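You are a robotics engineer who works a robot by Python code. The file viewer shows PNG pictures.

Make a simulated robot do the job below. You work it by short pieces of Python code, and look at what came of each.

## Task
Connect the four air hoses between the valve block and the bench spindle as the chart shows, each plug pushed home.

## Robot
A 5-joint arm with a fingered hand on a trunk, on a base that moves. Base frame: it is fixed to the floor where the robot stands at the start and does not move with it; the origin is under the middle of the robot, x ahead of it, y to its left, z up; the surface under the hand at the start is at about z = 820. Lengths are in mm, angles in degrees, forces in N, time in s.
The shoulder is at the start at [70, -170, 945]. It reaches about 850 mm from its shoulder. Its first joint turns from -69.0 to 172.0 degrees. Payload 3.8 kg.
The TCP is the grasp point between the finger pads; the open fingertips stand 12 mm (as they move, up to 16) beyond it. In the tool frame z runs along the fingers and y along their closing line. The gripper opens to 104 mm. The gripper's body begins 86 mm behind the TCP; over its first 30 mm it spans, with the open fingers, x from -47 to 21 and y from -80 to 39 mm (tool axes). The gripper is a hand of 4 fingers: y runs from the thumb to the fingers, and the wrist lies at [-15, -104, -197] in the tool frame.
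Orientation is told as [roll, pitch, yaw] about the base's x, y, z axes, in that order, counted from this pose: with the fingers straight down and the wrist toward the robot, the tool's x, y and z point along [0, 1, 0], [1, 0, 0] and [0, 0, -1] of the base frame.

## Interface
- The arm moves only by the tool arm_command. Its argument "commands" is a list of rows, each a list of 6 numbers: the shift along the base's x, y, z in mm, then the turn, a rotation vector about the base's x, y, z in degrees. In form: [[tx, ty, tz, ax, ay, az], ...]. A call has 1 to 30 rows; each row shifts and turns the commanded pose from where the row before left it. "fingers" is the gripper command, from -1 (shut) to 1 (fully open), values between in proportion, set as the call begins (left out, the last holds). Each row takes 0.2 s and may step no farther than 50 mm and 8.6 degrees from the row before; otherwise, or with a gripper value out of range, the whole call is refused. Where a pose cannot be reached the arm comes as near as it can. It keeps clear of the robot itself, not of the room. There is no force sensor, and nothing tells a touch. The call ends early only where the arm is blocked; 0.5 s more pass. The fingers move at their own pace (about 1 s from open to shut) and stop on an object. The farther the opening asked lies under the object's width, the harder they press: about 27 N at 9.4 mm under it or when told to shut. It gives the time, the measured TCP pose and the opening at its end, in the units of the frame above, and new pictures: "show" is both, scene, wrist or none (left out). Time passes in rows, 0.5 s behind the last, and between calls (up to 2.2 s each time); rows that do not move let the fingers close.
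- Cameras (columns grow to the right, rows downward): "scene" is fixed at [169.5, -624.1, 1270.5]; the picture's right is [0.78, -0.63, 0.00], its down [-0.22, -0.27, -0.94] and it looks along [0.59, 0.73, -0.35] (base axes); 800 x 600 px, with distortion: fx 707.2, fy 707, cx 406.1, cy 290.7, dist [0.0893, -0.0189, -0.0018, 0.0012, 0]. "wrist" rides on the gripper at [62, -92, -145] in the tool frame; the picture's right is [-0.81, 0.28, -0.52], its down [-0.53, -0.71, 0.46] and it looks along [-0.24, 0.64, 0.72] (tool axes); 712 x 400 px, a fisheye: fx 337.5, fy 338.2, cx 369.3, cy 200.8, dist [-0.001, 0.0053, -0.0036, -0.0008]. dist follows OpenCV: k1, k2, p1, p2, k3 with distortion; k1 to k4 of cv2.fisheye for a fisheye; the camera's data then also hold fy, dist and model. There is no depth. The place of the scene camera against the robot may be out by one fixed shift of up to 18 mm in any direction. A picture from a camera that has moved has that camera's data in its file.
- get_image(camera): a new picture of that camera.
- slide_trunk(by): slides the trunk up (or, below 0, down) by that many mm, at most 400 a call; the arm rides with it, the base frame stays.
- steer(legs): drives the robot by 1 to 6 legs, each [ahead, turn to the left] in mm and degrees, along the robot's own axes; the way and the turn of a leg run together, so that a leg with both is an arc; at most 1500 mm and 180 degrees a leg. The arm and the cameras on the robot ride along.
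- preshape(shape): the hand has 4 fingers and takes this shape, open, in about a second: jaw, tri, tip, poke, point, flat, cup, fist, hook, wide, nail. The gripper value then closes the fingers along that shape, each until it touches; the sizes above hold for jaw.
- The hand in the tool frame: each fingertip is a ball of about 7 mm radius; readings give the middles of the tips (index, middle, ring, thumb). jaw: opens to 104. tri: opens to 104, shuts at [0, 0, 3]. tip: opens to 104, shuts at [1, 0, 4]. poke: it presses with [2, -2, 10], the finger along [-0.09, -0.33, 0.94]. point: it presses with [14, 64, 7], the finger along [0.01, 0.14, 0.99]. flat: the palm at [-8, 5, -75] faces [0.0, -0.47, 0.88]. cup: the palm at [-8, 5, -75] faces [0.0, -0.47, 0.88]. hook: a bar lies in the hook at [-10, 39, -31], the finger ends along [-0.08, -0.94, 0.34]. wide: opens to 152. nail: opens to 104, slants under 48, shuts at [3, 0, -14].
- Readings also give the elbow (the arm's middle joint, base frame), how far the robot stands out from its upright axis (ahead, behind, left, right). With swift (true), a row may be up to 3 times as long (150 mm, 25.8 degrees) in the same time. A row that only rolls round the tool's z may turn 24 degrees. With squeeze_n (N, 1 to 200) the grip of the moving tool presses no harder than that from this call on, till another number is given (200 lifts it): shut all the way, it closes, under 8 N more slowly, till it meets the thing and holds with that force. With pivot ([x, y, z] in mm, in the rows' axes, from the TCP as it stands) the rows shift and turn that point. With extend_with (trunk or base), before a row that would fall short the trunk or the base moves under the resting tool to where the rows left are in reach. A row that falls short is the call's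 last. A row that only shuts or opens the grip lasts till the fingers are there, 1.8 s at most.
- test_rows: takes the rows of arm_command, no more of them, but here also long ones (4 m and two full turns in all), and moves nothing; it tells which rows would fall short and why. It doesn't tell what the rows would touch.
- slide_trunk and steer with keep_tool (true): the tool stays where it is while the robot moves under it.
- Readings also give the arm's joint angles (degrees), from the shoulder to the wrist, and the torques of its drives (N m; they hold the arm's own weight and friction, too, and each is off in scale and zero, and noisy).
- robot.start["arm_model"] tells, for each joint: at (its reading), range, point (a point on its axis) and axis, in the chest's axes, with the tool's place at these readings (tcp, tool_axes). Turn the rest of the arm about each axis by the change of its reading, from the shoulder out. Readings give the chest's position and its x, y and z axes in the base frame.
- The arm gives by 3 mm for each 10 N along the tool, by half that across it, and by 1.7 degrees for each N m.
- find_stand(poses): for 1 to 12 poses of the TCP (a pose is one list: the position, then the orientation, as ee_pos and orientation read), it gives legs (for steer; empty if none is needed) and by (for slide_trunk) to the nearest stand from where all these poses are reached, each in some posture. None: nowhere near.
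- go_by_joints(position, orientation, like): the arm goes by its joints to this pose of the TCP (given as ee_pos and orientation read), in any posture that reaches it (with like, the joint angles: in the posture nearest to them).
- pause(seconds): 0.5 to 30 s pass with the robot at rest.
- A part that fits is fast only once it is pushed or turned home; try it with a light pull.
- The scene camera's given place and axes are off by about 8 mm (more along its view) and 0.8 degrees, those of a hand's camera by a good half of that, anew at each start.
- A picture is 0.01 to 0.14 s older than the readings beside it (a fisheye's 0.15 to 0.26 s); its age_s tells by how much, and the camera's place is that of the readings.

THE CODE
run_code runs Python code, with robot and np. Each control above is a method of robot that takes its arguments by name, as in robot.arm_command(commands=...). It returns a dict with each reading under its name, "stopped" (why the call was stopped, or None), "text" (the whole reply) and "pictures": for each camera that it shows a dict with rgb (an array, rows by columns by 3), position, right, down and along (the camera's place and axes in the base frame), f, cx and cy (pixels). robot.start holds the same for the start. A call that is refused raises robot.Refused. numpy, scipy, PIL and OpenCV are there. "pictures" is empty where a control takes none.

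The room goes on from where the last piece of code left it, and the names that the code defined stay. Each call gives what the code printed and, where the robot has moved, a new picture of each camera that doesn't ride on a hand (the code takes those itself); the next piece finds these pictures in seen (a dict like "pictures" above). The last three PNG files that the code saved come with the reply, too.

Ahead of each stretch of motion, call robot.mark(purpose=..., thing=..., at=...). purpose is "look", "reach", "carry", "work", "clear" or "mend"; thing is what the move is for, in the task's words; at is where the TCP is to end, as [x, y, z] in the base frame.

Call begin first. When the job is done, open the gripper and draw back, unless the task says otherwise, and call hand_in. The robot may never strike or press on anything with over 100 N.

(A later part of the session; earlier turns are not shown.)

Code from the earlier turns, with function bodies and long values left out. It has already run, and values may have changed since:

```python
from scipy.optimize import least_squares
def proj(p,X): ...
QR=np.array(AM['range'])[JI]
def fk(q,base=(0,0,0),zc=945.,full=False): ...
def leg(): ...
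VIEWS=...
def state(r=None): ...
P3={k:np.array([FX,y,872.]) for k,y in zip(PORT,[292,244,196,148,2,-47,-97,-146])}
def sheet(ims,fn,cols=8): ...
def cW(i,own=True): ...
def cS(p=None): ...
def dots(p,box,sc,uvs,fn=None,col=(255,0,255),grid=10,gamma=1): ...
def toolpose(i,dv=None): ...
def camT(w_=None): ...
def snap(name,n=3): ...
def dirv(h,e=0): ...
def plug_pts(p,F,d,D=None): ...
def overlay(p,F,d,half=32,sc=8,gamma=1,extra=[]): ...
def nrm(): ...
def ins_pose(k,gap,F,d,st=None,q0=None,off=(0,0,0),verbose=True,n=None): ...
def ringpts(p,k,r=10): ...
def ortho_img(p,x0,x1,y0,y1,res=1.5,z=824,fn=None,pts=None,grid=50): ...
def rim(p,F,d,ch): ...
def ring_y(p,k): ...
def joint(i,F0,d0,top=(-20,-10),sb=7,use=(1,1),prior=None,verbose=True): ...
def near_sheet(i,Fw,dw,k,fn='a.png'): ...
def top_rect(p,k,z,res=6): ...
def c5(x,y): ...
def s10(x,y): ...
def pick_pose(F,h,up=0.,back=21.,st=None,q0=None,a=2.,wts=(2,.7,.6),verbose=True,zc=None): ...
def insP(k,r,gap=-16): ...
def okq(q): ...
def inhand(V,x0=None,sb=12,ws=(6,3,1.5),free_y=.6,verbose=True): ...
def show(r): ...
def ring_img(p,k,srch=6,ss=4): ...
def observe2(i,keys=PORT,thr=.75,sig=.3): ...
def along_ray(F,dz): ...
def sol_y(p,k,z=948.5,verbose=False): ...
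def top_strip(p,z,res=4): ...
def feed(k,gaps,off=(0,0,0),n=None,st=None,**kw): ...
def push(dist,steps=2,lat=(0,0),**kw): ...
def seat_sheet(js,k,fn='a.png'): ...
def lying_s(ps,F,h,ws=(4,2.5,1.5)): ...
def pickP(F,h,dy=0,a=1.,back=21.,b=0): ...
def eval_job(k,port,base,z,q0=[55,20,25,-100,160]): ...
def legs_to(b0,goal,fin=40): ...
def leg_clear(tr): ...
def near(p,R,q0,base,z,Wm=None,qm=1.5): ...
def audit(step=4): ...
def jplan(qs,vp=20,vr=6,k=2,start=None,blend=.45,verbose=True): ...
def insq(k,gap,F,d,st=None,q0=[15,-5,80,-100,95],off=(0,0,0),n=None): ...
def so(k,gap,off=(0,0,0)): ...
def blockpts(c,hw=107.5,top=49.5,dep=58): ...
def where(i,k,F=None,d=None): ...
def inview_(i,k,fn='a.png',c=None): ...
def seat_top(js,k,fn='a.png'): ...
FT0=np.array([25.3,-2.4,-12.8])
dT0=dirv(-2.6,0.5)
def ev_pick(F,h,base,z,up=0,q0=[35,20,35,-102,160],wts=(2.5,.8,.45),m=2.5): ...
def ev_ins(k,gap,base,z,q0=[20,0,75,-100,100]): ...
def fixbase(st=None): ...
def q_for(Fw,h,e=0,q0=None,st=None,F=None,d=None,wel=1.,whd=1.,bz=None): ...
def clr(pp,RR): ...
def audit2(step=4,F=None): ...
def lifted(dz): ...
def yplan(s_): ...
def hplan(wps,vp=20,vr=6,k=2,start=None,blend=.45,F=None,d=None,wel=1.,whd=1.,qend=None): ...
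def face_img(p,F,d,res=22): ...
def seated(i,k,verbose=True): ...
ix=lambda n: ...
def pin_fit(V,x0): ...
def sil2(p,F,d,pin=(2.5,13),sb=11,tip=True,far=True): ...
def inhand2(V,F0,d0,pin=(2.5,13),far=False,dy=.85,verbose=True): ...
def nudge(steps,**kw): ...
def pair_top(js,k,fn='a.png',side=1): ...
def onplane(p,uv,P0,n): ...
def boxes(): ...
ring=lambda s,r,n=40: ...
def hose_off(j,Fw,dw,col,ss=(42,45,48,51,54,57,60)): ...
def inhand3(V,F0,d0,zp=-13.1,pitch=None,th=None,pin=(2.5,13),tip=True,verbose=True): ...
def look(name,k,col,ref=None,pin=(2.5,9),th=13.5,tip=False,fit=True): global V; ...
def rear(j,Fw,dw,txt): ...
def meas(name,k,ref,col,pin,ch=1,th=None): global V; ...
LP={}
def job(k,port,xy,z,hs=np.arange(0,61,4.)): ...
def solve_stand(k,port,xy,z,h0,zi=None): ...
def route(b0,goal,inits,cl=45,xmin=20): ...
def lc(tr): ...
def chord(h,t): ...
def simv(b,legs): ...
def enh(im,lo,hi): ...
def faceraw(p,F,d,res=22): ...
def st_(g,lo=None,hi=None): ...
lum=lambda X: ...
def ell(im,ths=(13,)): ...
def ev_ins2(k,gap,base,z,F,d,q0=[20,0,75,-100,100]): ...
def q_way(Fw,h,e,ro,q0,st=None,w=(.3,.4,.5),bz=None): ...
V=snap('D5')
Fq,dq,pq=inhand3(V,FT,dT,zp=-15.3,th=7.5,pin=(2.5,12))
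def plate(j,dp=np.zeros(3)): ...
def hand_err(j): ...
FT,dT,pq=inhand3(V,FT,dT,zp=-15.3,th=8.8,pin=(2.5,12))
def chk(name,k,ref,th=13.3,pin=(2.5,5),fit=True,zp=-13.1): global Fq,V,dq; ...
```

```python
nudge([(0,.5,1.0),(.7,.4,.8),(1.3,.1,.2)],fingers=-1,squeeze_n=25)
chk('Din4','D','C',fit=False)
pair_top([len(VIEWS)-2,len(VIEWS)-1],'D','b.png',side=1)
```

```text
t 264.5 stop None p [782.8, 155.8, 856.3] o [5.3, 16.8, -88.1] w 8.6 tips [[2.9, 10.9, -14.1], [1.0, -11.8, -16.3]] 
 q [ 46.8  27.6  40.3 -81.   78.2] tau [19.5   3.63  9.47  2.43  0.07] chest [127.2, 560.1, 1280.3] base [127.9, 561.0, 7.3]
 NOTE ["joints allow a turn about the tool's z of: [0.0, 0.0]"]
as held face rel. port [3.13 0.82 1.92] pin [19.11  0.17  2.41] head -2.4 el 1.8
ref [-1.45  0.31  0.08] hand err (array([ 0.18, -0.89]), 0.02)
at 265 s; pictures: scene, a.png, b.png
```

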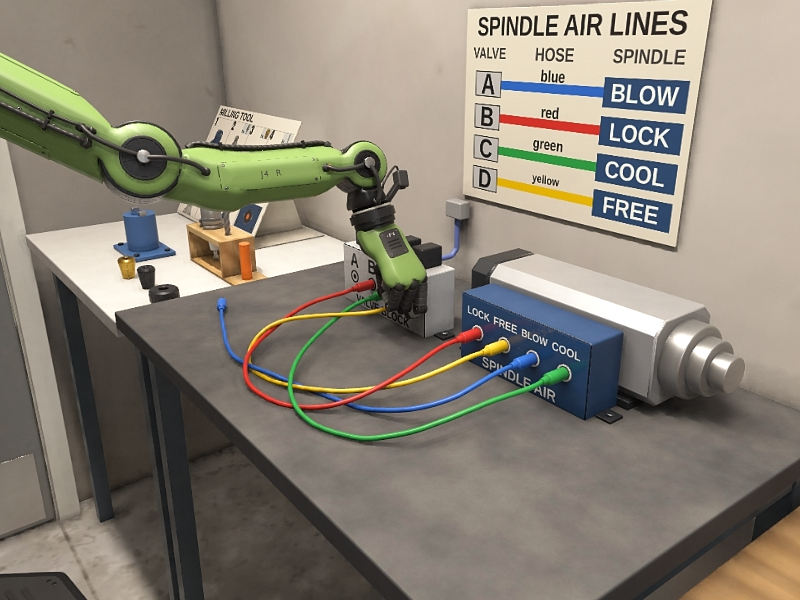

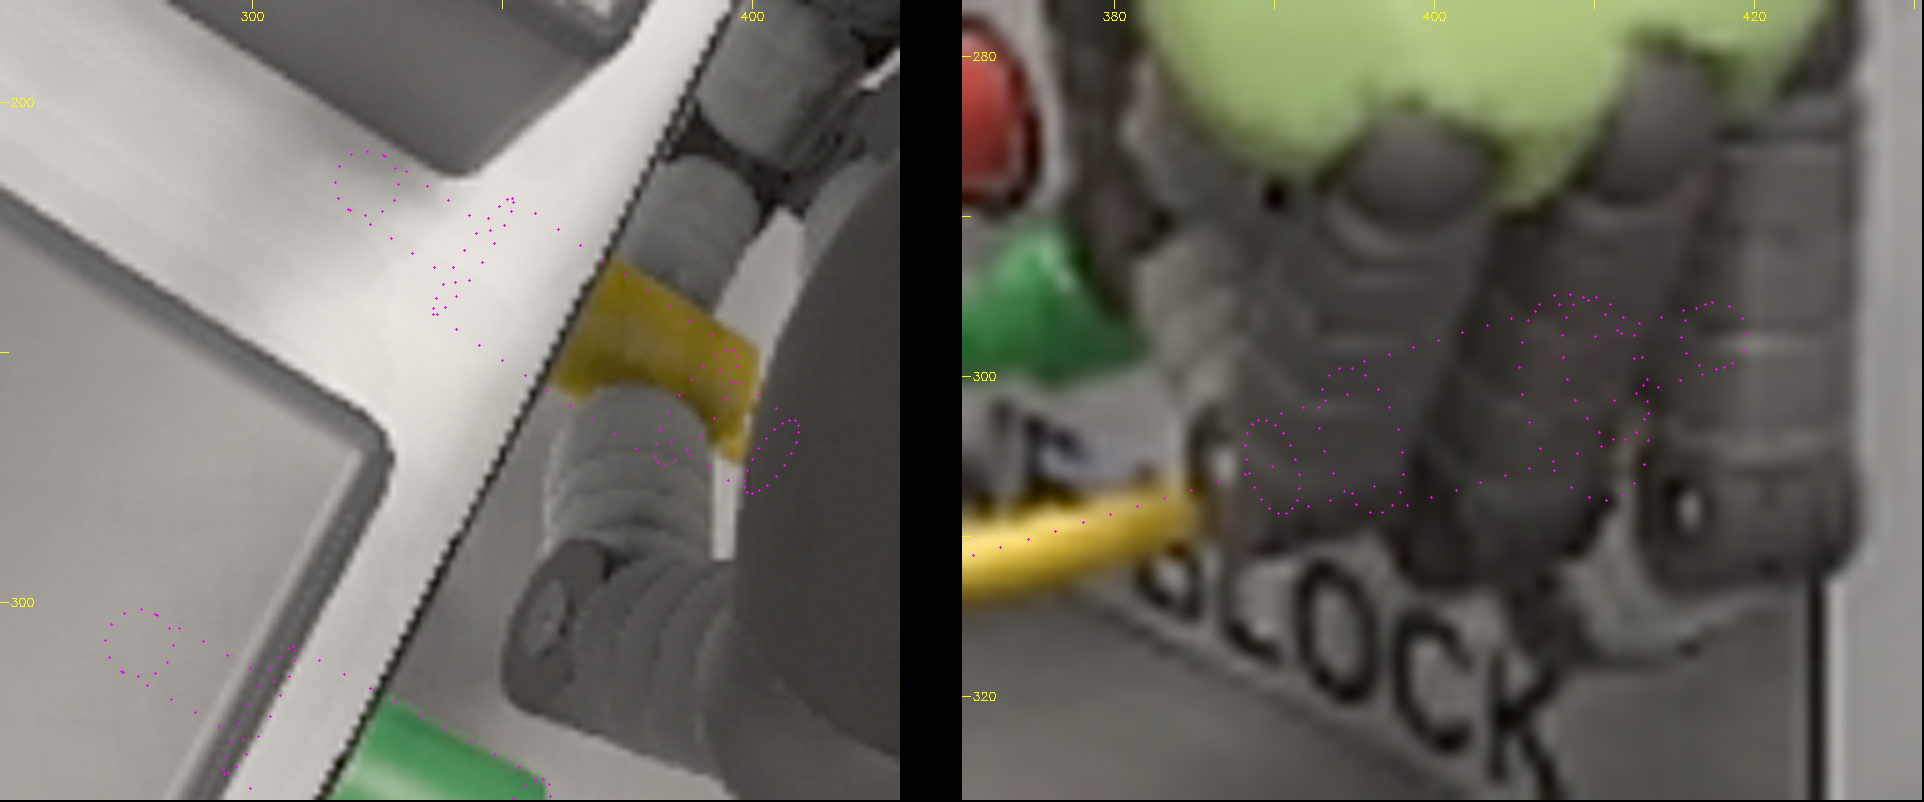

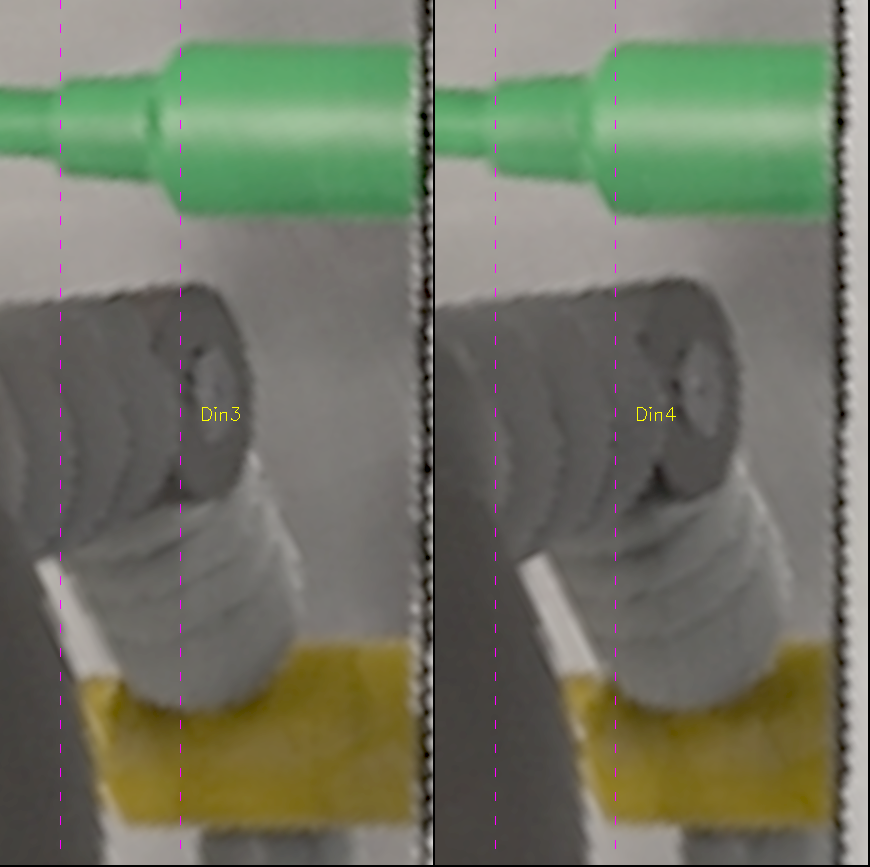

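```python
nudge([(1.7,.4,.2),(1.8,.4,.2)],fingers=-1,squeeze_n=26)
chk('Din5','D','C',fit=False)
pair_top([len(VIEWS)-2,len(VIEWS)-1],'D','b.png',side=1)
```

```text
t 265.4 stop None p [783.2, 155.0, 855.5] o [5.3, 17.4, -88.3] w 8.6 tips [[2.9, 10.9, -14.1], [-0.2, -12.1, -16.5]] 
 q [ 48.1  27.5  37.9 -80.1  77.9] tau [22.04  1.72  9.87  3.81  0.12] chest [125.7, 561.1, 1280.7] base [127.8, 561.0, 7.3]
 NOTE ["joints allow a turn about the tool's z of: [0.0, 0.0]"]
as held face rel. port [3.75 0.19 1.13] pin [19.72 -0.51  1.6 ] head -2.5 el 1.7
ref [ 0.8  -0.26 -0.05] hand err (array([-0.14,  0.15]), 0.015)
at 265 s; pictures: scene, a.png, b.png
```

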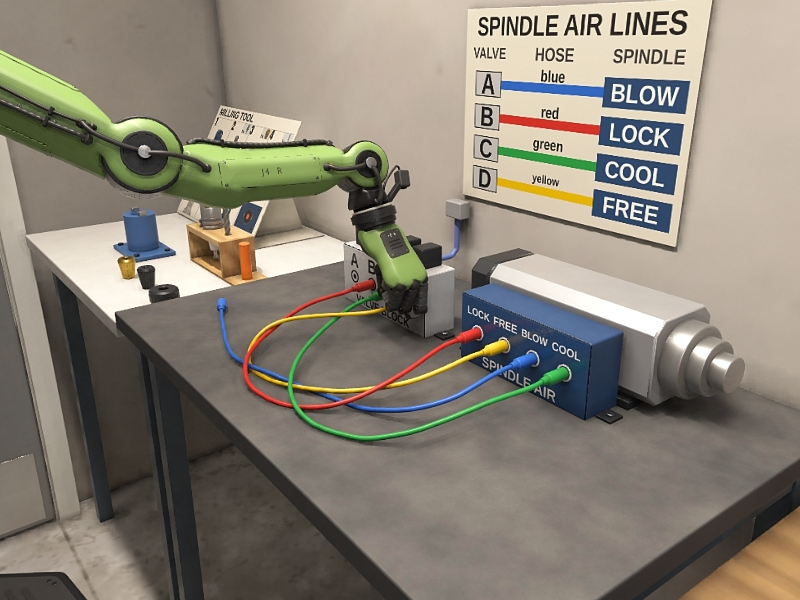

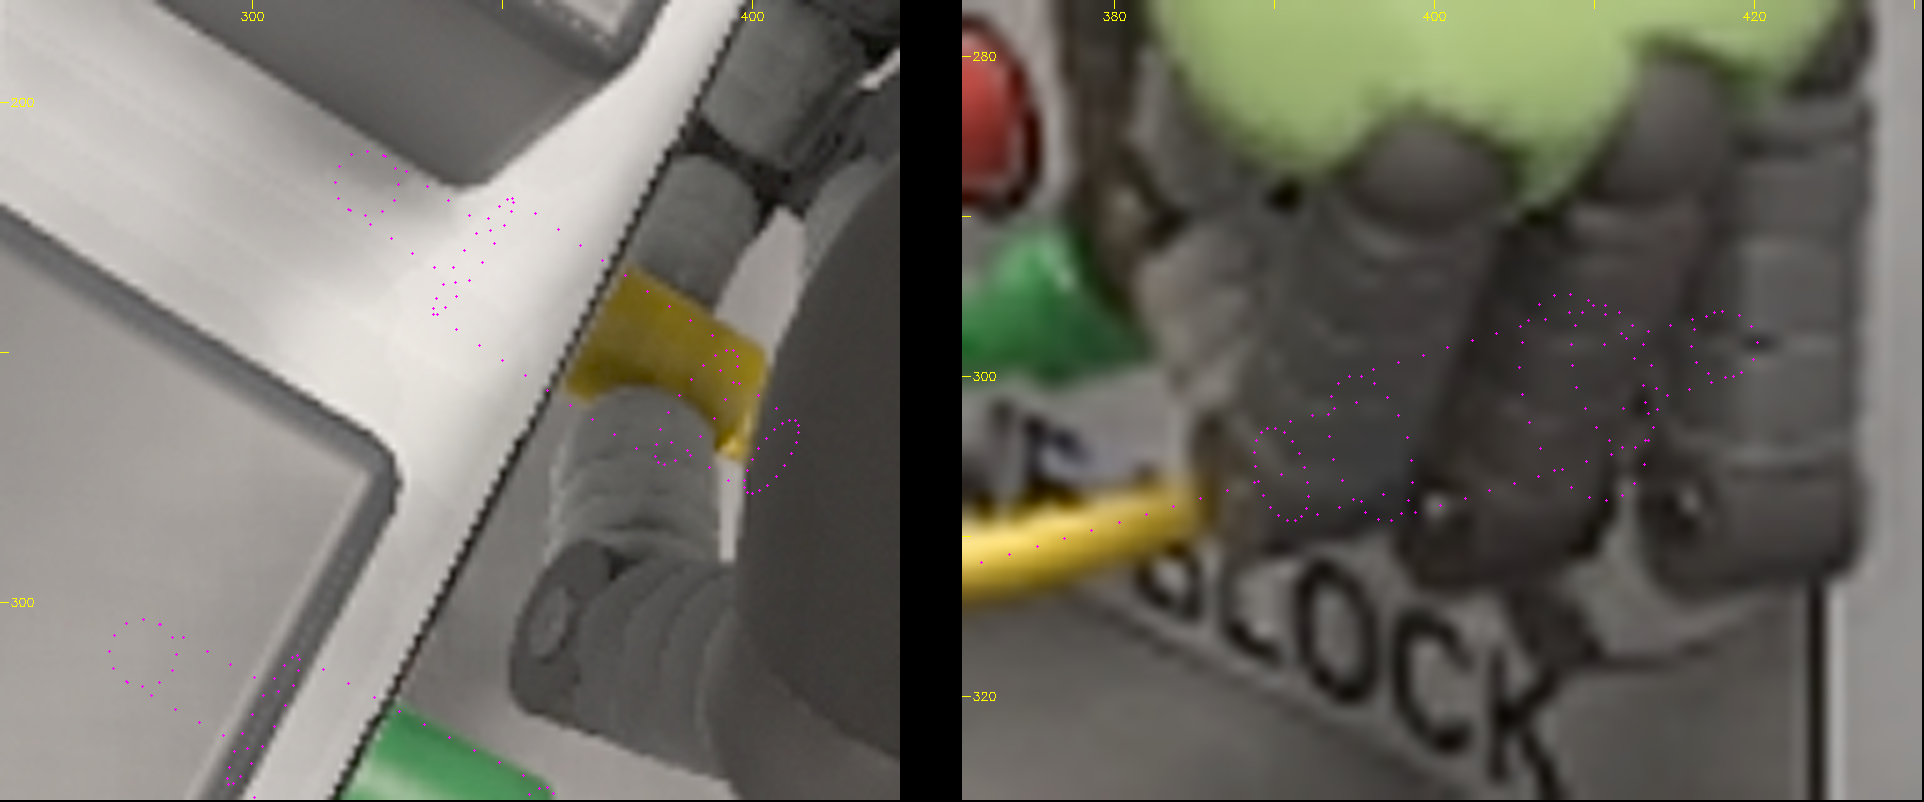

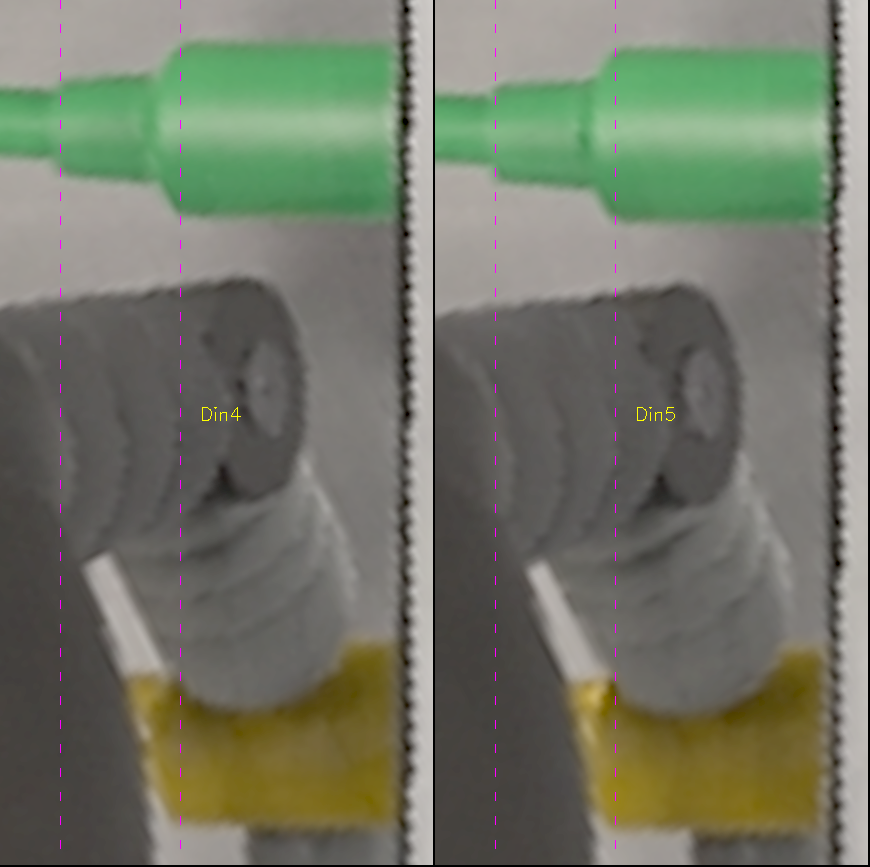

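```python
nudge([(-4.5,-2.6,-1.9),(-4.5,-1.2,-.8),(-4.5,0,0)],fingers=-1,squeeze_n=14)
chk('Dpull','D','C',fit=False)
pair_top([len(VIEWS)-2,len(VIEWS)-1],'D','b.png',side=1)
ortho_img(cS(V['s']),440,900,-220,580,res=1.6,fn='c.png');
```

```text
t 266.7 stop None p [780.6, 153.7, 855.3] o [5.6, 15.4, -87.6] w 8.2 tips [[2.9, 10.6, -13.1], [3.0, -13.4, -16.0]] 
 q [ 43.8  28.   45.7 -82.9  78.8] tau [10.3   8.48  4.12 -1.65 -0.36] chest [129.9, 560.4, 1281.7] base [128.1, 561.0, 7.4]
 NOTE ["joints allow a turn about the tool's z of: [0.0, 0.0]"]
as held face rel. port [ 1.09 -0.57  1.4 ] pin [17.07 -1.09  2.02] head -1.9 el 2.2
ref [ 0.94 -1.5  -0.16] hand err (array([-1.42,  0.19]), 0.018)
at 267 s; pictures: scene, a.png, b.png, c.png
```

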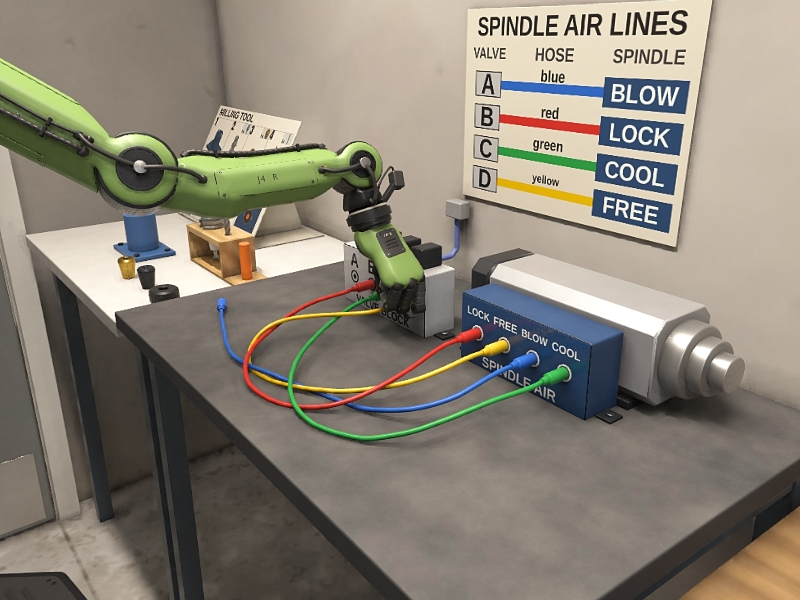

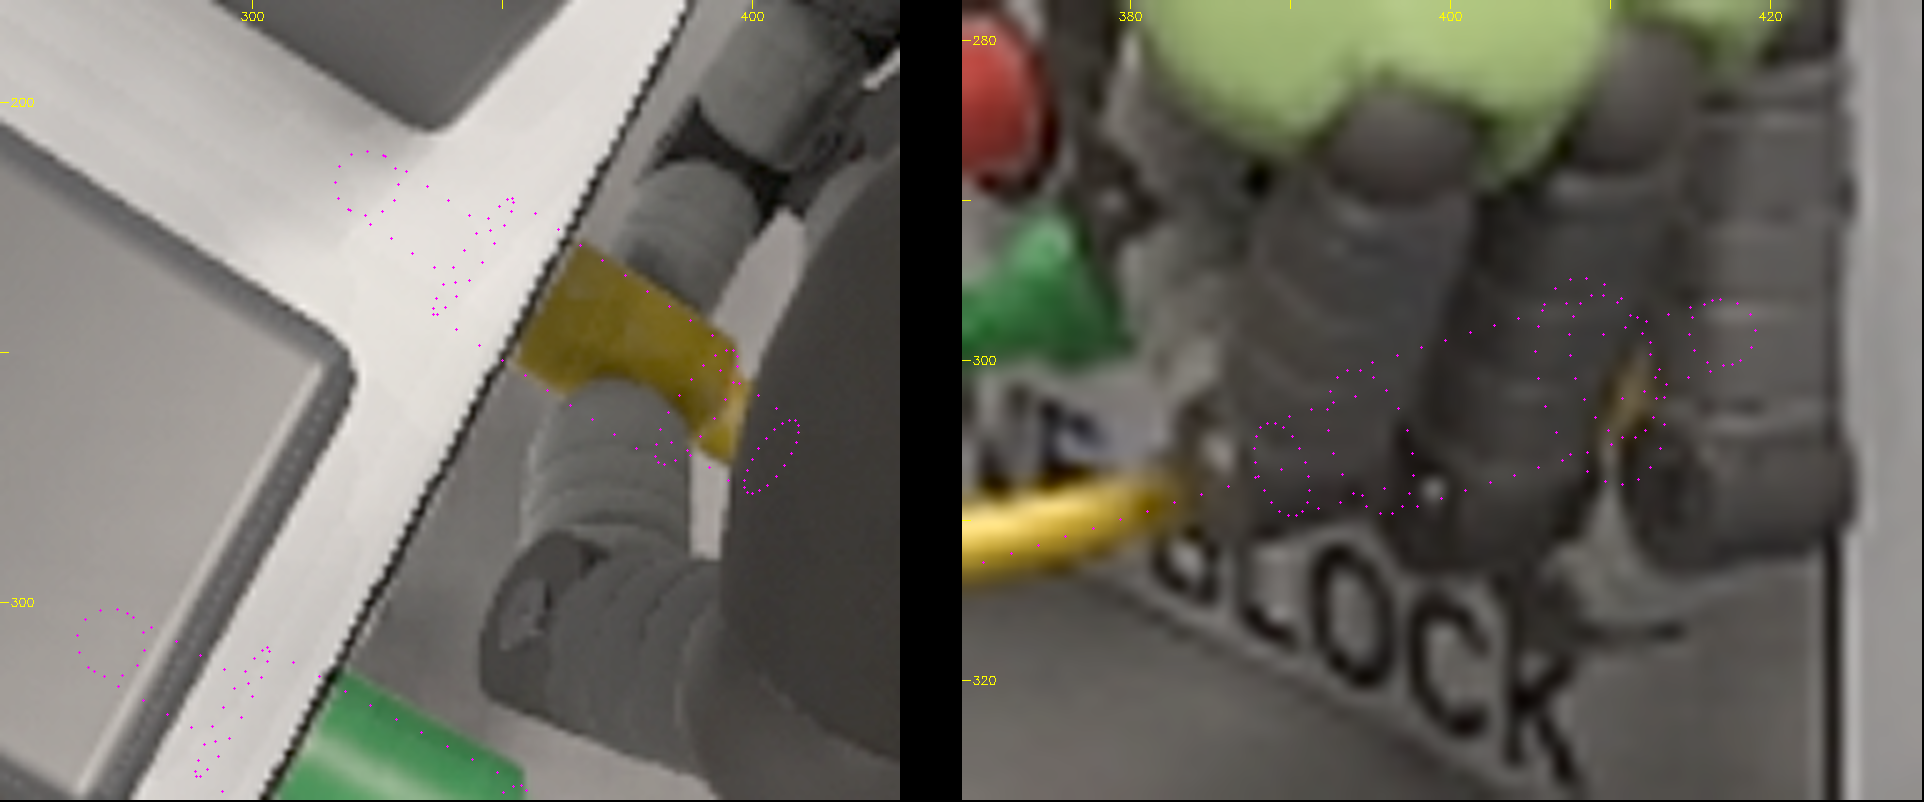

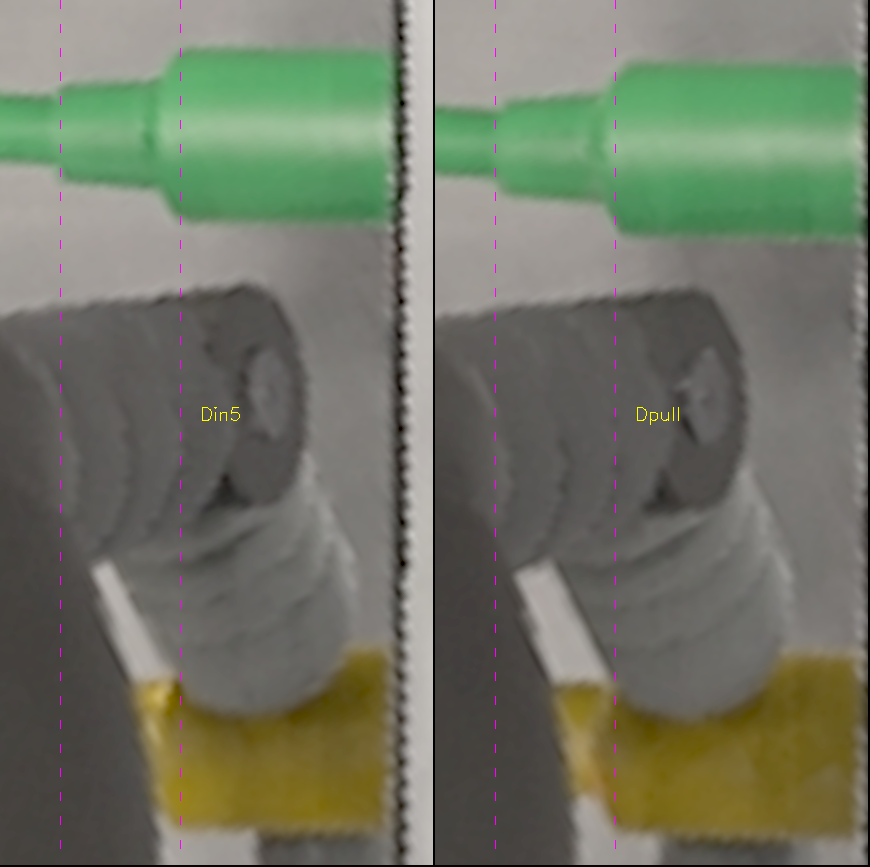

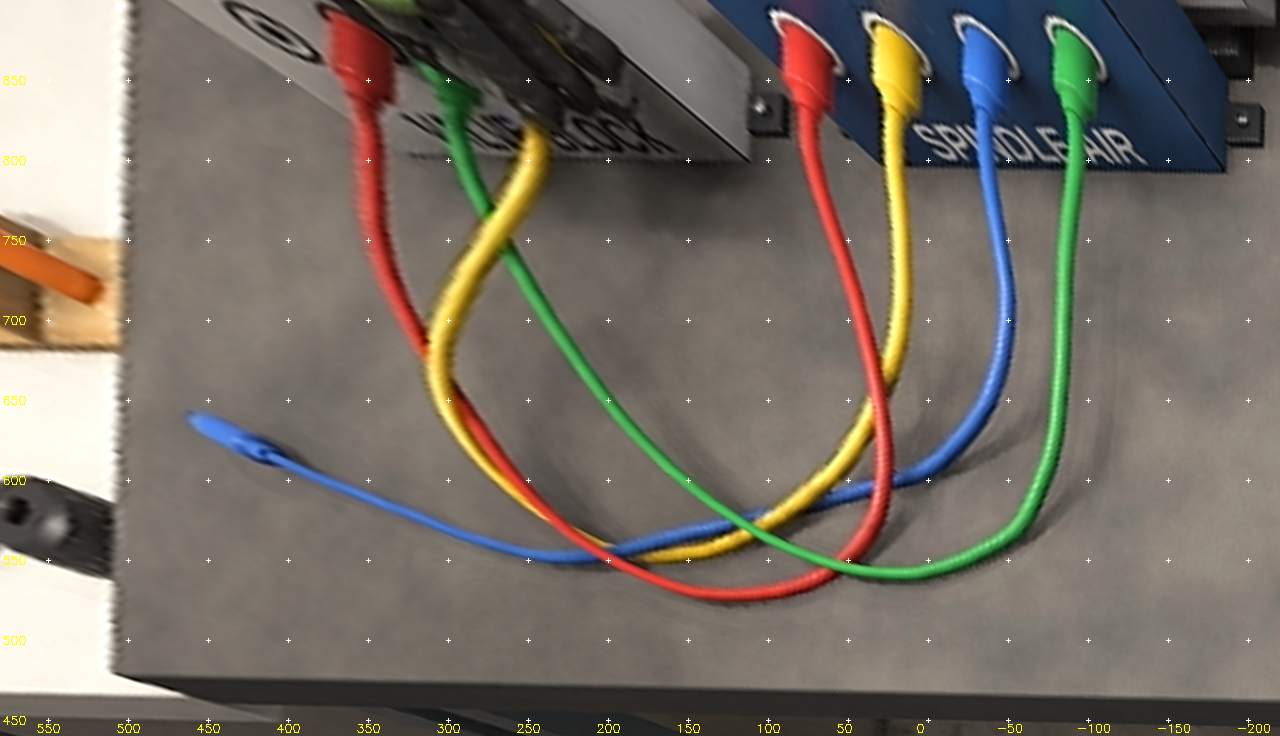

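```python
ps=cS(V['s']);Fb,hb=lying_s(ps,np.array([632,443,827.]),65.);print(Fb,hb);LP['b']=(Fb,hb)
sheet([overlay(ps,Fb,dirv(hb),half=22,sc=16,gamma=.8)],'a.png',1)
# for a wanted roll at A, which stands are exact?  wrist place and flange axis are fixed by the pose
def stand_for_roll(ro,xy,z,h0,gap=-16):
    n=nrm();tgt=P3['A']-(gap+16)*n
    def res(y):
        pp,RR=fk(y[:5],(*xy,y[5]),z);return np.r_[pp+RR@FT0-tgt,np.degrees(RR@dT0-n),np.degrees(np.arctan2(RR[1,2],-RR[2,2]))-ro]
    lo,hi=np.r_[QR[:,0]+3,-100],np.r_[QR[:,1]-3,110];lo[2]=20
    o=least_squares(res,[10,35,75,-95,110,h0],bounds=(lo,hi),max_nfev=40);return np.abs(o.fun).max(),o.x
for xy in [(60,250),(130,250),(60,330),(130,330),(60,410),(120,410),(60,490),(100,490),(60,570),(100,570),(60,650),(100,650),(60,730),(100,730)]:
    for z in (1200,1280,1360):
        e,y=stand_for_roll(-16,xy,z,50);b=(*xy,y[5]);c=ev_ins('A',30,b,z,q0=y[:5]);el=fk(y[:5],b,z,full=True)[2][2]
        print(xy,z,'err %.1f h %.0f'%(e,y[5]),y[:5].round(),'| at 30: %.1f roll %.0f'%c[:2],c[2].round(),'clear %.0f'%leg_clear([b]),'elbow',el.round())
```

```text
fit [628.53 437.12  63.8 ] rms px 0.63
[628.53 437.12 827.3 ] 63.79538330009474
(60, 250) 1200 err 16.2 h 60 [  18.   47.   78. -112.  121.] | at 30: 26.0 roll 2 [   3.   49.   97. -112.  137.] clear 88 elbow [508. 189. 991.]
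(60, 250) 1280 err 0.0 h 75 [  29.   51.   29. -106.  124.] | at 30: 9.3 roll -17 [  36.   49.   21. -112.  125.] clear 76 elbow [ 530.  331. 1107.]
(60, 250) 1360 err 5.5 h 75 [ 27.  46.  20. -88. 129.] | at 30: 0.0 roll -17 [ 26.  44.  24. -99. 132.] clear 77 elbow [ 513.  342. 1165.]
(130, 250) 1200 err 24.2 h 54 [   6.   44.  103. -112.  127.] | at 30: 31.9 roll 18 [  -3.   42.  116. -112.  147.] clear 76 elbow [531. 116. 959.]
(130, 250) 1280 err 16.3 h 59 [   8.   40.   85. -112.  132.] | at 30: 22.0 roll 6 [  -2.   39.  101. -112.  144.] clear 59 elbow [ 532.  168. 1026.]
(130, 250) 1360 err 0.0 h 70 [  21.   40.   41. -109.  133.] | at 30: 11.6 roll -18 [  31.   37.   24. -112.  136.] clear 7 elbow [ 558.  298. 1127.]
(60, 330) 1200 err 15.1 h 55 [  16.   49.   80. -112.  118.] | at 30: 22.1 roll -4 [   0.   51.   99. -112.  131.] clear 51 elbow [499. 215. 993.]
(60, 330) 1280 err 0.0 h 66 [  24.   49.   42. -109.  121.] | at 30: 12.4 roll -12 [  37.   48.   22. -112.  119.] clear 54 elbow [ 525.  328. 1089.]
(60, 330) 1360 err 2.9 h 71 [ 25.  47.  20. -87. 126.] | at 30: 0.0 roll -22 [  17.   44.   33. -102.  130.] clear 65 elbow [ 519.  376. 1163.]
(130, 330) 1200 err 21.3 h 49 [   3.   46.  105. -112.  124.] | at 30: 29.2 roll 9 [  -7.   46.  117. -112.  141.] clear 34 elbow [516. 142. 967.]
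(130, 330) 1280 err 12.6 h 54 [   5.   42.   87. -112.  129.] | at 30: 19.3 roll -0 [  -6.   42.  102. -112.  140.] clear 14 elbow [ 521.  194. 1031.]
(130, 330) 1360 err 0.0 h 63 [  15.   40.   51. -110.  131.] | at 30: 8.3 roll -15 [  -2.   39.   76. -112.  140.] clear -11 elbow [ 550.  302. 1116.]
(60, 410) 1200 err 11.9 h 50 [  16.   50.   77. -112.  113.] | at 30: 19.2 roll -12 [  -2.   54.   97. -112.  126.] clear 36 elbow [ 492.  256. 1000.]
(60, 410) 1280 err 0.0 h 59 [  20.   50.   47. -107.  118.] | at 30: 10.5 roll -22 [  -0.   50.   73. -112.  128.] clear 43 elbow [ 517.  343. 1084.]
(60, 410) 1360 err 1.5 h 66 [ 23.  48.  20. -85. 123.] | at 30: 0.0 roll -24 [  11.   45.   38. -101.  129.] clear 52 elbow [ 521.  408. 1163.]
(120, 410) 1200 err 18.5 h 44 [   4.   48.  100. -112.  119.] | at 30: 23.6 roll -1 [  -7.   50.  113. -112.  133.] clear 3 elbow [498. 189. 977.]
(120, 410) 1280 err 9.0 h 50 [   7.   44.   81. -112.  123.] | at 30: 14.3 roll -8 [  -7.   45.   97. -112.  133.] clear -15 elbow [ 512.  245. 1042.]
(120, 410) 1360 err 0.0 h 58 [  12.   42.   52. -105.  127.] | at 30: 2.7 roll -19 [   1.   40.   68. -112.  133.] clear -16 elbow [ 536.  328. 1119.]
(60, 490) 1200 err 5.8 h 48 [  18.   53.   69. -112.  109.] | at 30: 17.1 roll -21 [  -4.   57.   91. -112.  121.] clear 36 elbow [ 495.  314. 1015.]
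(60, 490) 1280 err 0.0 h 54 [  19.   51.   47. -103.  115.] | at 30: 2.2 roll -23 [   5.   50.   64. -112.  121.] clear 35 elbow [ 508.  370. 1086.]
(60, 490) 1360 err 1.4 h 61 [ 21.  49.  20. -80. 119.] | at 30: 0.0 roll -24 [  8.  47.  39. -97. 126.] clear 46 elbow [ 519.  438. 1164.]
(100, 490) 1200 err 12.6 h 41 [  10.   50.   88. -112.  112.] | at 30: 17.8 roll -12 [  -5.   54.  104. -112.  123.] clear -2 elbow [487. 258. 991.]
(100, 490) 1280 err 0.0 h 50 [  13.   48.   63. -112.  117.] | at 30: 10.3 roll -20 [  -6.   50.   85. -112.  127.] clear -1 elbow [ 518.  331. 1065.]
(100, 490) 1360 err 0.0 h 54 [ 13.  45.  44. -96. 122.] | at 30: 0.0 roll -21 [   3.   44.   59. -106.  128.] clear -3 elbow [ 522.  377. 1133.]
(60, 570) 1200 err 0.0 h 46 [  20.   56.   58. -109.  105.] | at 30: 10.1 roll -28 [  -3.   59.   81. -112.  116.] clear 35 elbow [ 498.  375. 1031.]
(60, 570) 1280 err 0.0 h 50 [ 18.  53.  43. -95. 111.] | at 30: 0.0 roll -24 [   5.   52.   60. -107.  118.] clear 38 elbow [ 500.  410. 1094.]
(60, 570) 1360 err 3.0 h 56 [ 19.  50.  20. -73. 116.] | at 30: 0.0 roll -23 [  7.  48.  37. -89. 123.] clear 42 elbow [ 511.  465. 1165.]
(100, 570) 1200 err 5.7 h 39 [  14.   52.   78. -112.  107.] | at 30: 14.1 roll -21 [  -5.   57.   96. -112.  118.] clear -0 elbow [ 490.  322. 1006.]
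(100, 570) 1280 err 0.0 h 45 [  13.   50.   60. -105.  113.] | at 30: 1.6 roll -22 [   1.   50.   75. -112.  119.] clear 4 elbow [ 505.  368. 1072.]
(100, 570) 1360 err 0.0 h 50 [ 13.  47.  39. -88. 118.] | at 30: 0.0 roll -22 [   1.   46.   56. -100.  125.] clear 9 elbow [ 517.  418. 1141.]
(60, 650) 1200 err 0.0 h 43 [  21.   58.   51. -100.  101.] | at 30: 0.0 roll -26 [   6.   59.   68. -110.  109.] clear 36 elbow [ 489.  424. 1043.]
(60, 650) 1280 err 0.0 h 48 [ 20.  55.  32. -84. 106.] | at 30: 0.0 roll -27 [  3.  55.  53. -98. 116.] clear 53 elbow [ 503.  469. 1110.]
(60, 650) 1360 err 6.6 h 50 [ 16.  52.  20. -62. 113.] | at 30: 0.0 roll -19 [ 11.  50.  29. -78. 116.] clear 64 elbow [ 495.  491. 1166.]
(100, 650) 1200 err 0.0 h 37 [  17.   55.   66. -108.  102.] | at 30: 5.5 roll -26 [  -1.   58.   84. -112.  112.] clear 8 elbow [ 494.  387. 1023.]
(100, 650) 1280 err 0.0 h 41 [ 14.  52.  53. -96. 108.] | at 30: 0.0 roll -23 [   1.   52.   68. -105.  116.] clear 3 elbow [ 497.  415. 1084.]
(100, 650) 1360 err 0.0 h 49 [ 15.  50.  26. -76. 114.] | at 30: 0.0 roll -25 [ -1.  49.  47. -90. 123.] clear 28 elbow [ 526.  483. 1158.]
(60, 730) 1200 err 0.0 h 42 [ 25.  61.  37. -86.  96.] | at 30: 0.0 roll -31 [   3.   62.   58. -100.  109.] clear 83 elbow [ 493.  490. 1063.]
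(60, 730) 1280 err 3.1 h 46 [ 22.  58.  20. -67. 102.] | at 30: 0.0 roll -27 [  4.  57.  41. -85. 113.] clear 101 elbow [ 503.  528. 1126.]
(60, 730) 1360 err 12.2 h 44 [ 13.  53.  20. -47. 112.] | at 30: 2.9 roll -14 [ 17.  52.  18. -61. 109.] clear 94 elbow [ 471.  516. 1167.]
(100, 730) 1200 err 0.0 h 34 [ 19.  57.  56. -97.  97.] | at 30: 0.0 roll -26 [   4.   60.   72. -106.  107.] clear 27 elbow [ 488.  443. 1037.]
(100, 730) 1280 err 0.0 h 39 [ 17.  55.  41. -83. 103.] | at 30: 0.0 roll -25 [  0.  55.  59. -95. 114.] clear 46 elbow [ 501.  479. 1101.]
(100, 730) 1360 err 4.6 h 44 [ 15.  52.  20. -60. 110.] | at 30: 0.0 roll -22 [  4.  51.  35. -77. 117.] clear 67 elbow [ 515.  524. 1166.]
at 267 s; pictures: a.png
```

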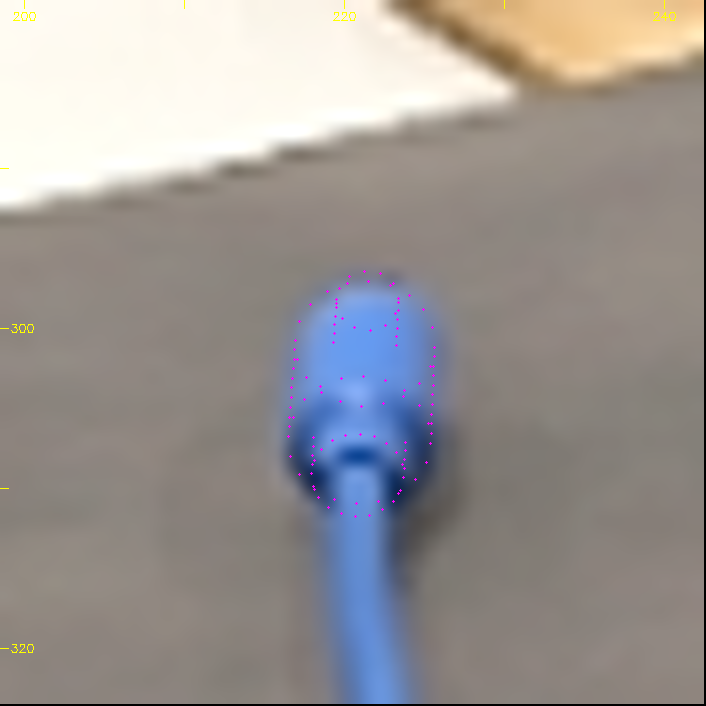

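```python
for xy in [(60,570),(60,530),(60,490),(50,450),(50,410),(40,550)]:
    for z in (1310,):
        e,y=stand_for_roll(-15,xy,z,50);hA=y[5]
        print(xy,z,'A: h %.0f'%hA,y[:5].round(),'clear %.0f'%leg_clear([(*xy,hA)]),'turn clear %.0f'%leg_clear([(*xy,h) for h in np.linspace(7,hA,15)]))
        for h in (7,15,25,35,45,hA):
            a=ev_pick(Fb,hb,(*xy,h),z,q0=[0,30,100,-80,60]);print('     h %.0f pick %.1f'%(h,a[0]),a[1].round(1),a[2].round())
for h in (7,12,17): a=ev_pick(Fb,hb,(129.7,561.6,h),1281,q0=[0,30,100,-80,60]);print('here h %.0f pick %.1f'%(h,a[0]),a[1].round(1),a[2].round())
```

```text
(60, 570) 1310 A: h 52 [ 20.  52.  34. -88. 112.] clear 35 turn clear 34
     h 7 pick 7.3 [  0.3   5.3 -13.1] [  7.   8.  94. -65.  24.]
     h 15 pick 5.5 [ 0.4  3.8 -9.8] [  2.  17.  99. -67.  38.]
     h 25 pick 2.3 [ 0.3  1.6 -4. ] [ -6.  29. 103. -72.  58.]
     h 35 pick 3.5 [-0.8 -2.4  5. ] [-14.  39. 105. -80.  79.]
     h 45 pick 15.8 [ -4.2 -13.4  10.6] [-20.  45. 103. -92.  90.]
     h 52 pick 26.3 [ -6.  -26.3   9.9] [ -22.   46.   99. -101.   88.]
(60, 530) 1310 A: h 53 [ 19.  50.  38. -93. 114.] clear 35 turn clear 34
     h 7 pick 9.7 [  0.4   7.1 -17.5] [  8.   4.  94. -63.  19.]
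     h 15 pick 8.1 [  0.5   5.6 -14.7] [  3.  13.  99. -66.  32.]
     h 25 pick 5.5 [  0.6   3.6 -10. ] [ -4.  24. 103. -70.  51.]
     h 35 pick 1.2 [ 0.2  0.7 -1.9] [-13.  35. 106. -76.  73.]
     h 45 pick 9.0 [-2.7 -5.9  7.9] [-20.  43. 106. -88.  92.]
     h 53 pick 22.5 [ -6.4 -19.3   7.7] [-23.  46. 103. -98.  92.]
(60, 490) 1310 A: h 55 [ 20.  50.  40. -96. 116.] clear 37 turn clear 35
     h 7 pick 12.1 [  0.4   8.8 -21.7] [  8.  -1.  93. -62.  15.]
     h 15 pick 10.6 [  0.6   7.3 -19.5] [  4.   8.  98. -64.  27.]
     h 25 pick 8.5 [  0.8   5.3 -15.6] [ -3.  20. 103. -68.  44.]
     h 35 pick 5.2 [ 0.8  2.9 -9.2] [-11.  31. 106. -73.  66.]
     h 45 pick 2.3 [-0.7 -1.2  2.9] [-18.  40. 108. -84.  89.]
     h 55 pick 9.2 [-2.4  7.6 -6.5] [-47.  62. 111. -63. 125.]
(50, 450) 1310 A: h 60 [ 22.  50.  34. -95. 117.] clear 51 turn clear 44
     h 7 pick 14.3 [  0.4  10.4 -25.6] [ 10.  -5.  89. -60.  10.]
     h 15 pick 12.9 [  0.6   8.9 -23.7] [  7.   4.  94. -62.  22.]
     h 25 pick 10.9 [  0.9   6.9 -20.4] [  1.  15. 100. -66.  38.]
     h 35 pick 8.1 [  1.1   4.5 -15.1] [ -6.  27. 104. -70.  58.]
     h 45 pick 2.5 [ 0.6  1.2 -4. ] [-14.  37. 106. -80.  81.]
     h 60 pick 20.8 [ -7.3 -12.4   4.5] [-23.  45. 104. -97.  99.]
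(50, 410) 1310 A: h 63 [ 23.  50.  33. -97. 119.] clear 56 turn clear 46
     h 7 pick 16.4 [  0.4  12.1 -29.4] [ 11.  -9.  87. -58.   7.]
     h 15 pick 15.2 [  0.6  10.6 -27.9] [  8.  -0.  92. -60.  17.]
     h 25 pick 13.4 [  0.9   8.5 -25.2] [  3.  11.  98. -64.  32.]
     h 35 pick 11.1 [  1.2   6.1 -21.1] [ -4.  22. 103. -68.  50.]
     h 45 pick 7.0 [  1.4   3.1 -12.5] [-11.  33. 106. -76.  72.]
     h 63 pick 12.5 [-4.1  8.6 -4.5] [-39.  55. 110. -72. 123.]
(40, 550) 1310 A: h 57 [ 24.  54.  20. -80. 112.] clear 59 turn clear 53
     h 7 pick 8.5 [  0.4   6.1 -15.2] [ 11.   6.  90. -63.  21.]
     h 15 pick 6.6 [  0.4   4.6 -11.9] [  6.  15.  95. -66.  34.]
     h 25 pick 3.5 [ 0.4  2.4 -6.3] [ -2.  26.  99. -70.  53.]
     h 35 pick 1.8 [-0.3 -1.3  2.8] [-10.  37. 102. -79.  75.]
     h 45 pick 13.2 [ -3.2 -11.4  11.5] [-15.  43. 100. -92.  88.]
     h 57 pick 33.3 [ -6.  -36.5  12.2] [ -16.   45.   89. -107.   83.]
here h 7 pick 8.0 [  0.4   5.7 -14.3] [ -4.   8. 113. -72.  24.]
here h 12 pick 7.0 [  0.5   4.9 -12.6] [ -7.  15. 115. -73.  34.]
here h 17 pick 5.9 [  0.5   4.  -10.7] [-10.  21. 117. -74.  44.]
at 267 s; pictures: none, as the robot has not moved
```

```python
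import time;t0=time.time();out=[]
for xy in [(x,y) for x in (30,55,80) for y in (330,370,410,450,490,530)]:
    e,y=stand_for_roll(-14,xy,1320,55);hA=y[5]
    best=None
    for z in (1230,1280,1330,1380):
        for q0_ in ([-15,40,105,-85,90],[-45,60,110,-65,125]):
            a=ev_pick(Fb,hb,(*xy,hA),z,q0=q0_)
            if best is None or a[0]<best[0][0]: best=(a,z)
    a,z=best
    print(xy,'hA %.0f e %.1f'%(hA,e),y[:5].round(),'clear %.0f'%leg_clear([(*xy,hA)]),'| pick z',z,'%.1f'%a[0],a[1].round(1),a[2].round())
print(time.time()-t0)
```

```text
(30, 330) hA 70 e 3.2 [ 29.  51.  20. -88. 121.] clear 94 | pick z 1380 5.6 [-1.8  3.7 -3.2] [-23.  42.  90. -71. 110.]
(30, 370) hA 68 e 2.4 [ 28.  51.  20. -87. 120.] clear 87 | pick z 1380 6.0 [-1.7  4.7 -4.6] [-28.  44.  92. -66. 112.]
(30, 410) hA 66 e 1.9 [ 27.  52.  20. -86. 118.] clear 81 | pick z 1380 6.2 [-1.5  5.2 -5.7] [-32.  46.  93. -61. 114.]
(30, 450) hA 63 e 1.8 [ 26.  52.  20. -83. 116.] clear 77 | pick z 1380 6.1 [-1.3  5.3 -6.4] [-36.  49.  93. -57. 115.]
(30, 490) hA 60 e 2.0 [ 25.  53.  20. -81. 114.] clear 73 | pick z 1380 5.8 [-1.2  5.1 -6.6] [-39.  51.  92. -52. 115.]
(30, 530) hA 58 e 2.7 [ 24.  53.  20. -77. 113.] clear 69 | pick z 1380 5.5 [-1.   4.9 -6.7] [-41.  53.  90. -48. 116.]
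(55, 330) hA 69 e 0.0 [ 28.  49.  25. -96. 122.] clear 64 | pick z 1380 0.2 [-0.1  0.1 -0.1] [-20.  38.  93. -79. 107.]
(55, 370) hA 65 e 0.0 [ 25.  48.  31. -97. 121.] clear 57 | pick z 1380 0.7 [ 0.3 -0.2  0.2] [-21.  39.  94. -77. 105.]
(55, 410) hA 62 e 0.0 [ 23.  48.  33. -96. 119.] clear 49 | pick z 1380 0.2 [ 0.1 -0.1  0.1] [-24.  40.  95. -74. 104.]
(55, 450) hA 59 e 0.0 [ 22.  49.  34. -95. 118.] clear 45 | pick z 1380 1.0 [-0.4  0.4 -0.4] [-28.  42.  96. -70. 105.]
(55, 490) hA 56 e 0.0 [ 22.  50.  34. -92. 116.] clear 45 | pick z 1380 2.3 [-0.7  1.4 -1.6] [-32.  45.  96. -64. 106.]
(55, 530) hA 54 e 0.0 [ 22.  51.  31. -88. 114.] clear 42 | pick z 1380 3.2 [-0.8  2.4 -3.1] [-37.  48.  95. -57. 109.]
(80, 330) hA 64 e 0.0 [  23.   45.   42. -106.  124.] clear 28 | pick z 1330 2.8 [ 1.1 -0.1 -1.3] [-19.  38. 106. -90. 101.]
(80, 370) hA 61 e 0.0 [  20.   45.   45. -106.  123.] clear 26 | pick z 1330 1.6 [ 0.6 -0.1 -0.7] [-21.  39. 107. -87. 101.]
(80, 410) hA 58 e 0.0 [  19.   45.   47. -105.  121.] clear 19 | pick z 1330 0.2 [-0.1  0.   0.1] [-25.  41. 109. -85. 102.]
(80, 450) hA 55 e 0.0 [  18.   46.   48. -103.  119.] clear 17 | pick z 1330 2.5 [-1.   0.7  0. ] [-29.  44. 109. -80. 103.]
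(80, 490) hA 52 e 0.0 [  17.   47.   47. -100.  117.] clear 20 | pick z 1380 4.5 [ 1.8 -0.8 -0.5] [-28.  40.  99. -70.  98.]
(80, 530) hA 50 e 0.0 [ 17.  48.  46. -97. 115.] clear 16 | pick z 1380 2.0 [ 0.8 -0.6  0.4] [-31.  43.  98. -66. 100.]
6.361974716186523
at 267 s; pictures: none, as the robot has not moved
```

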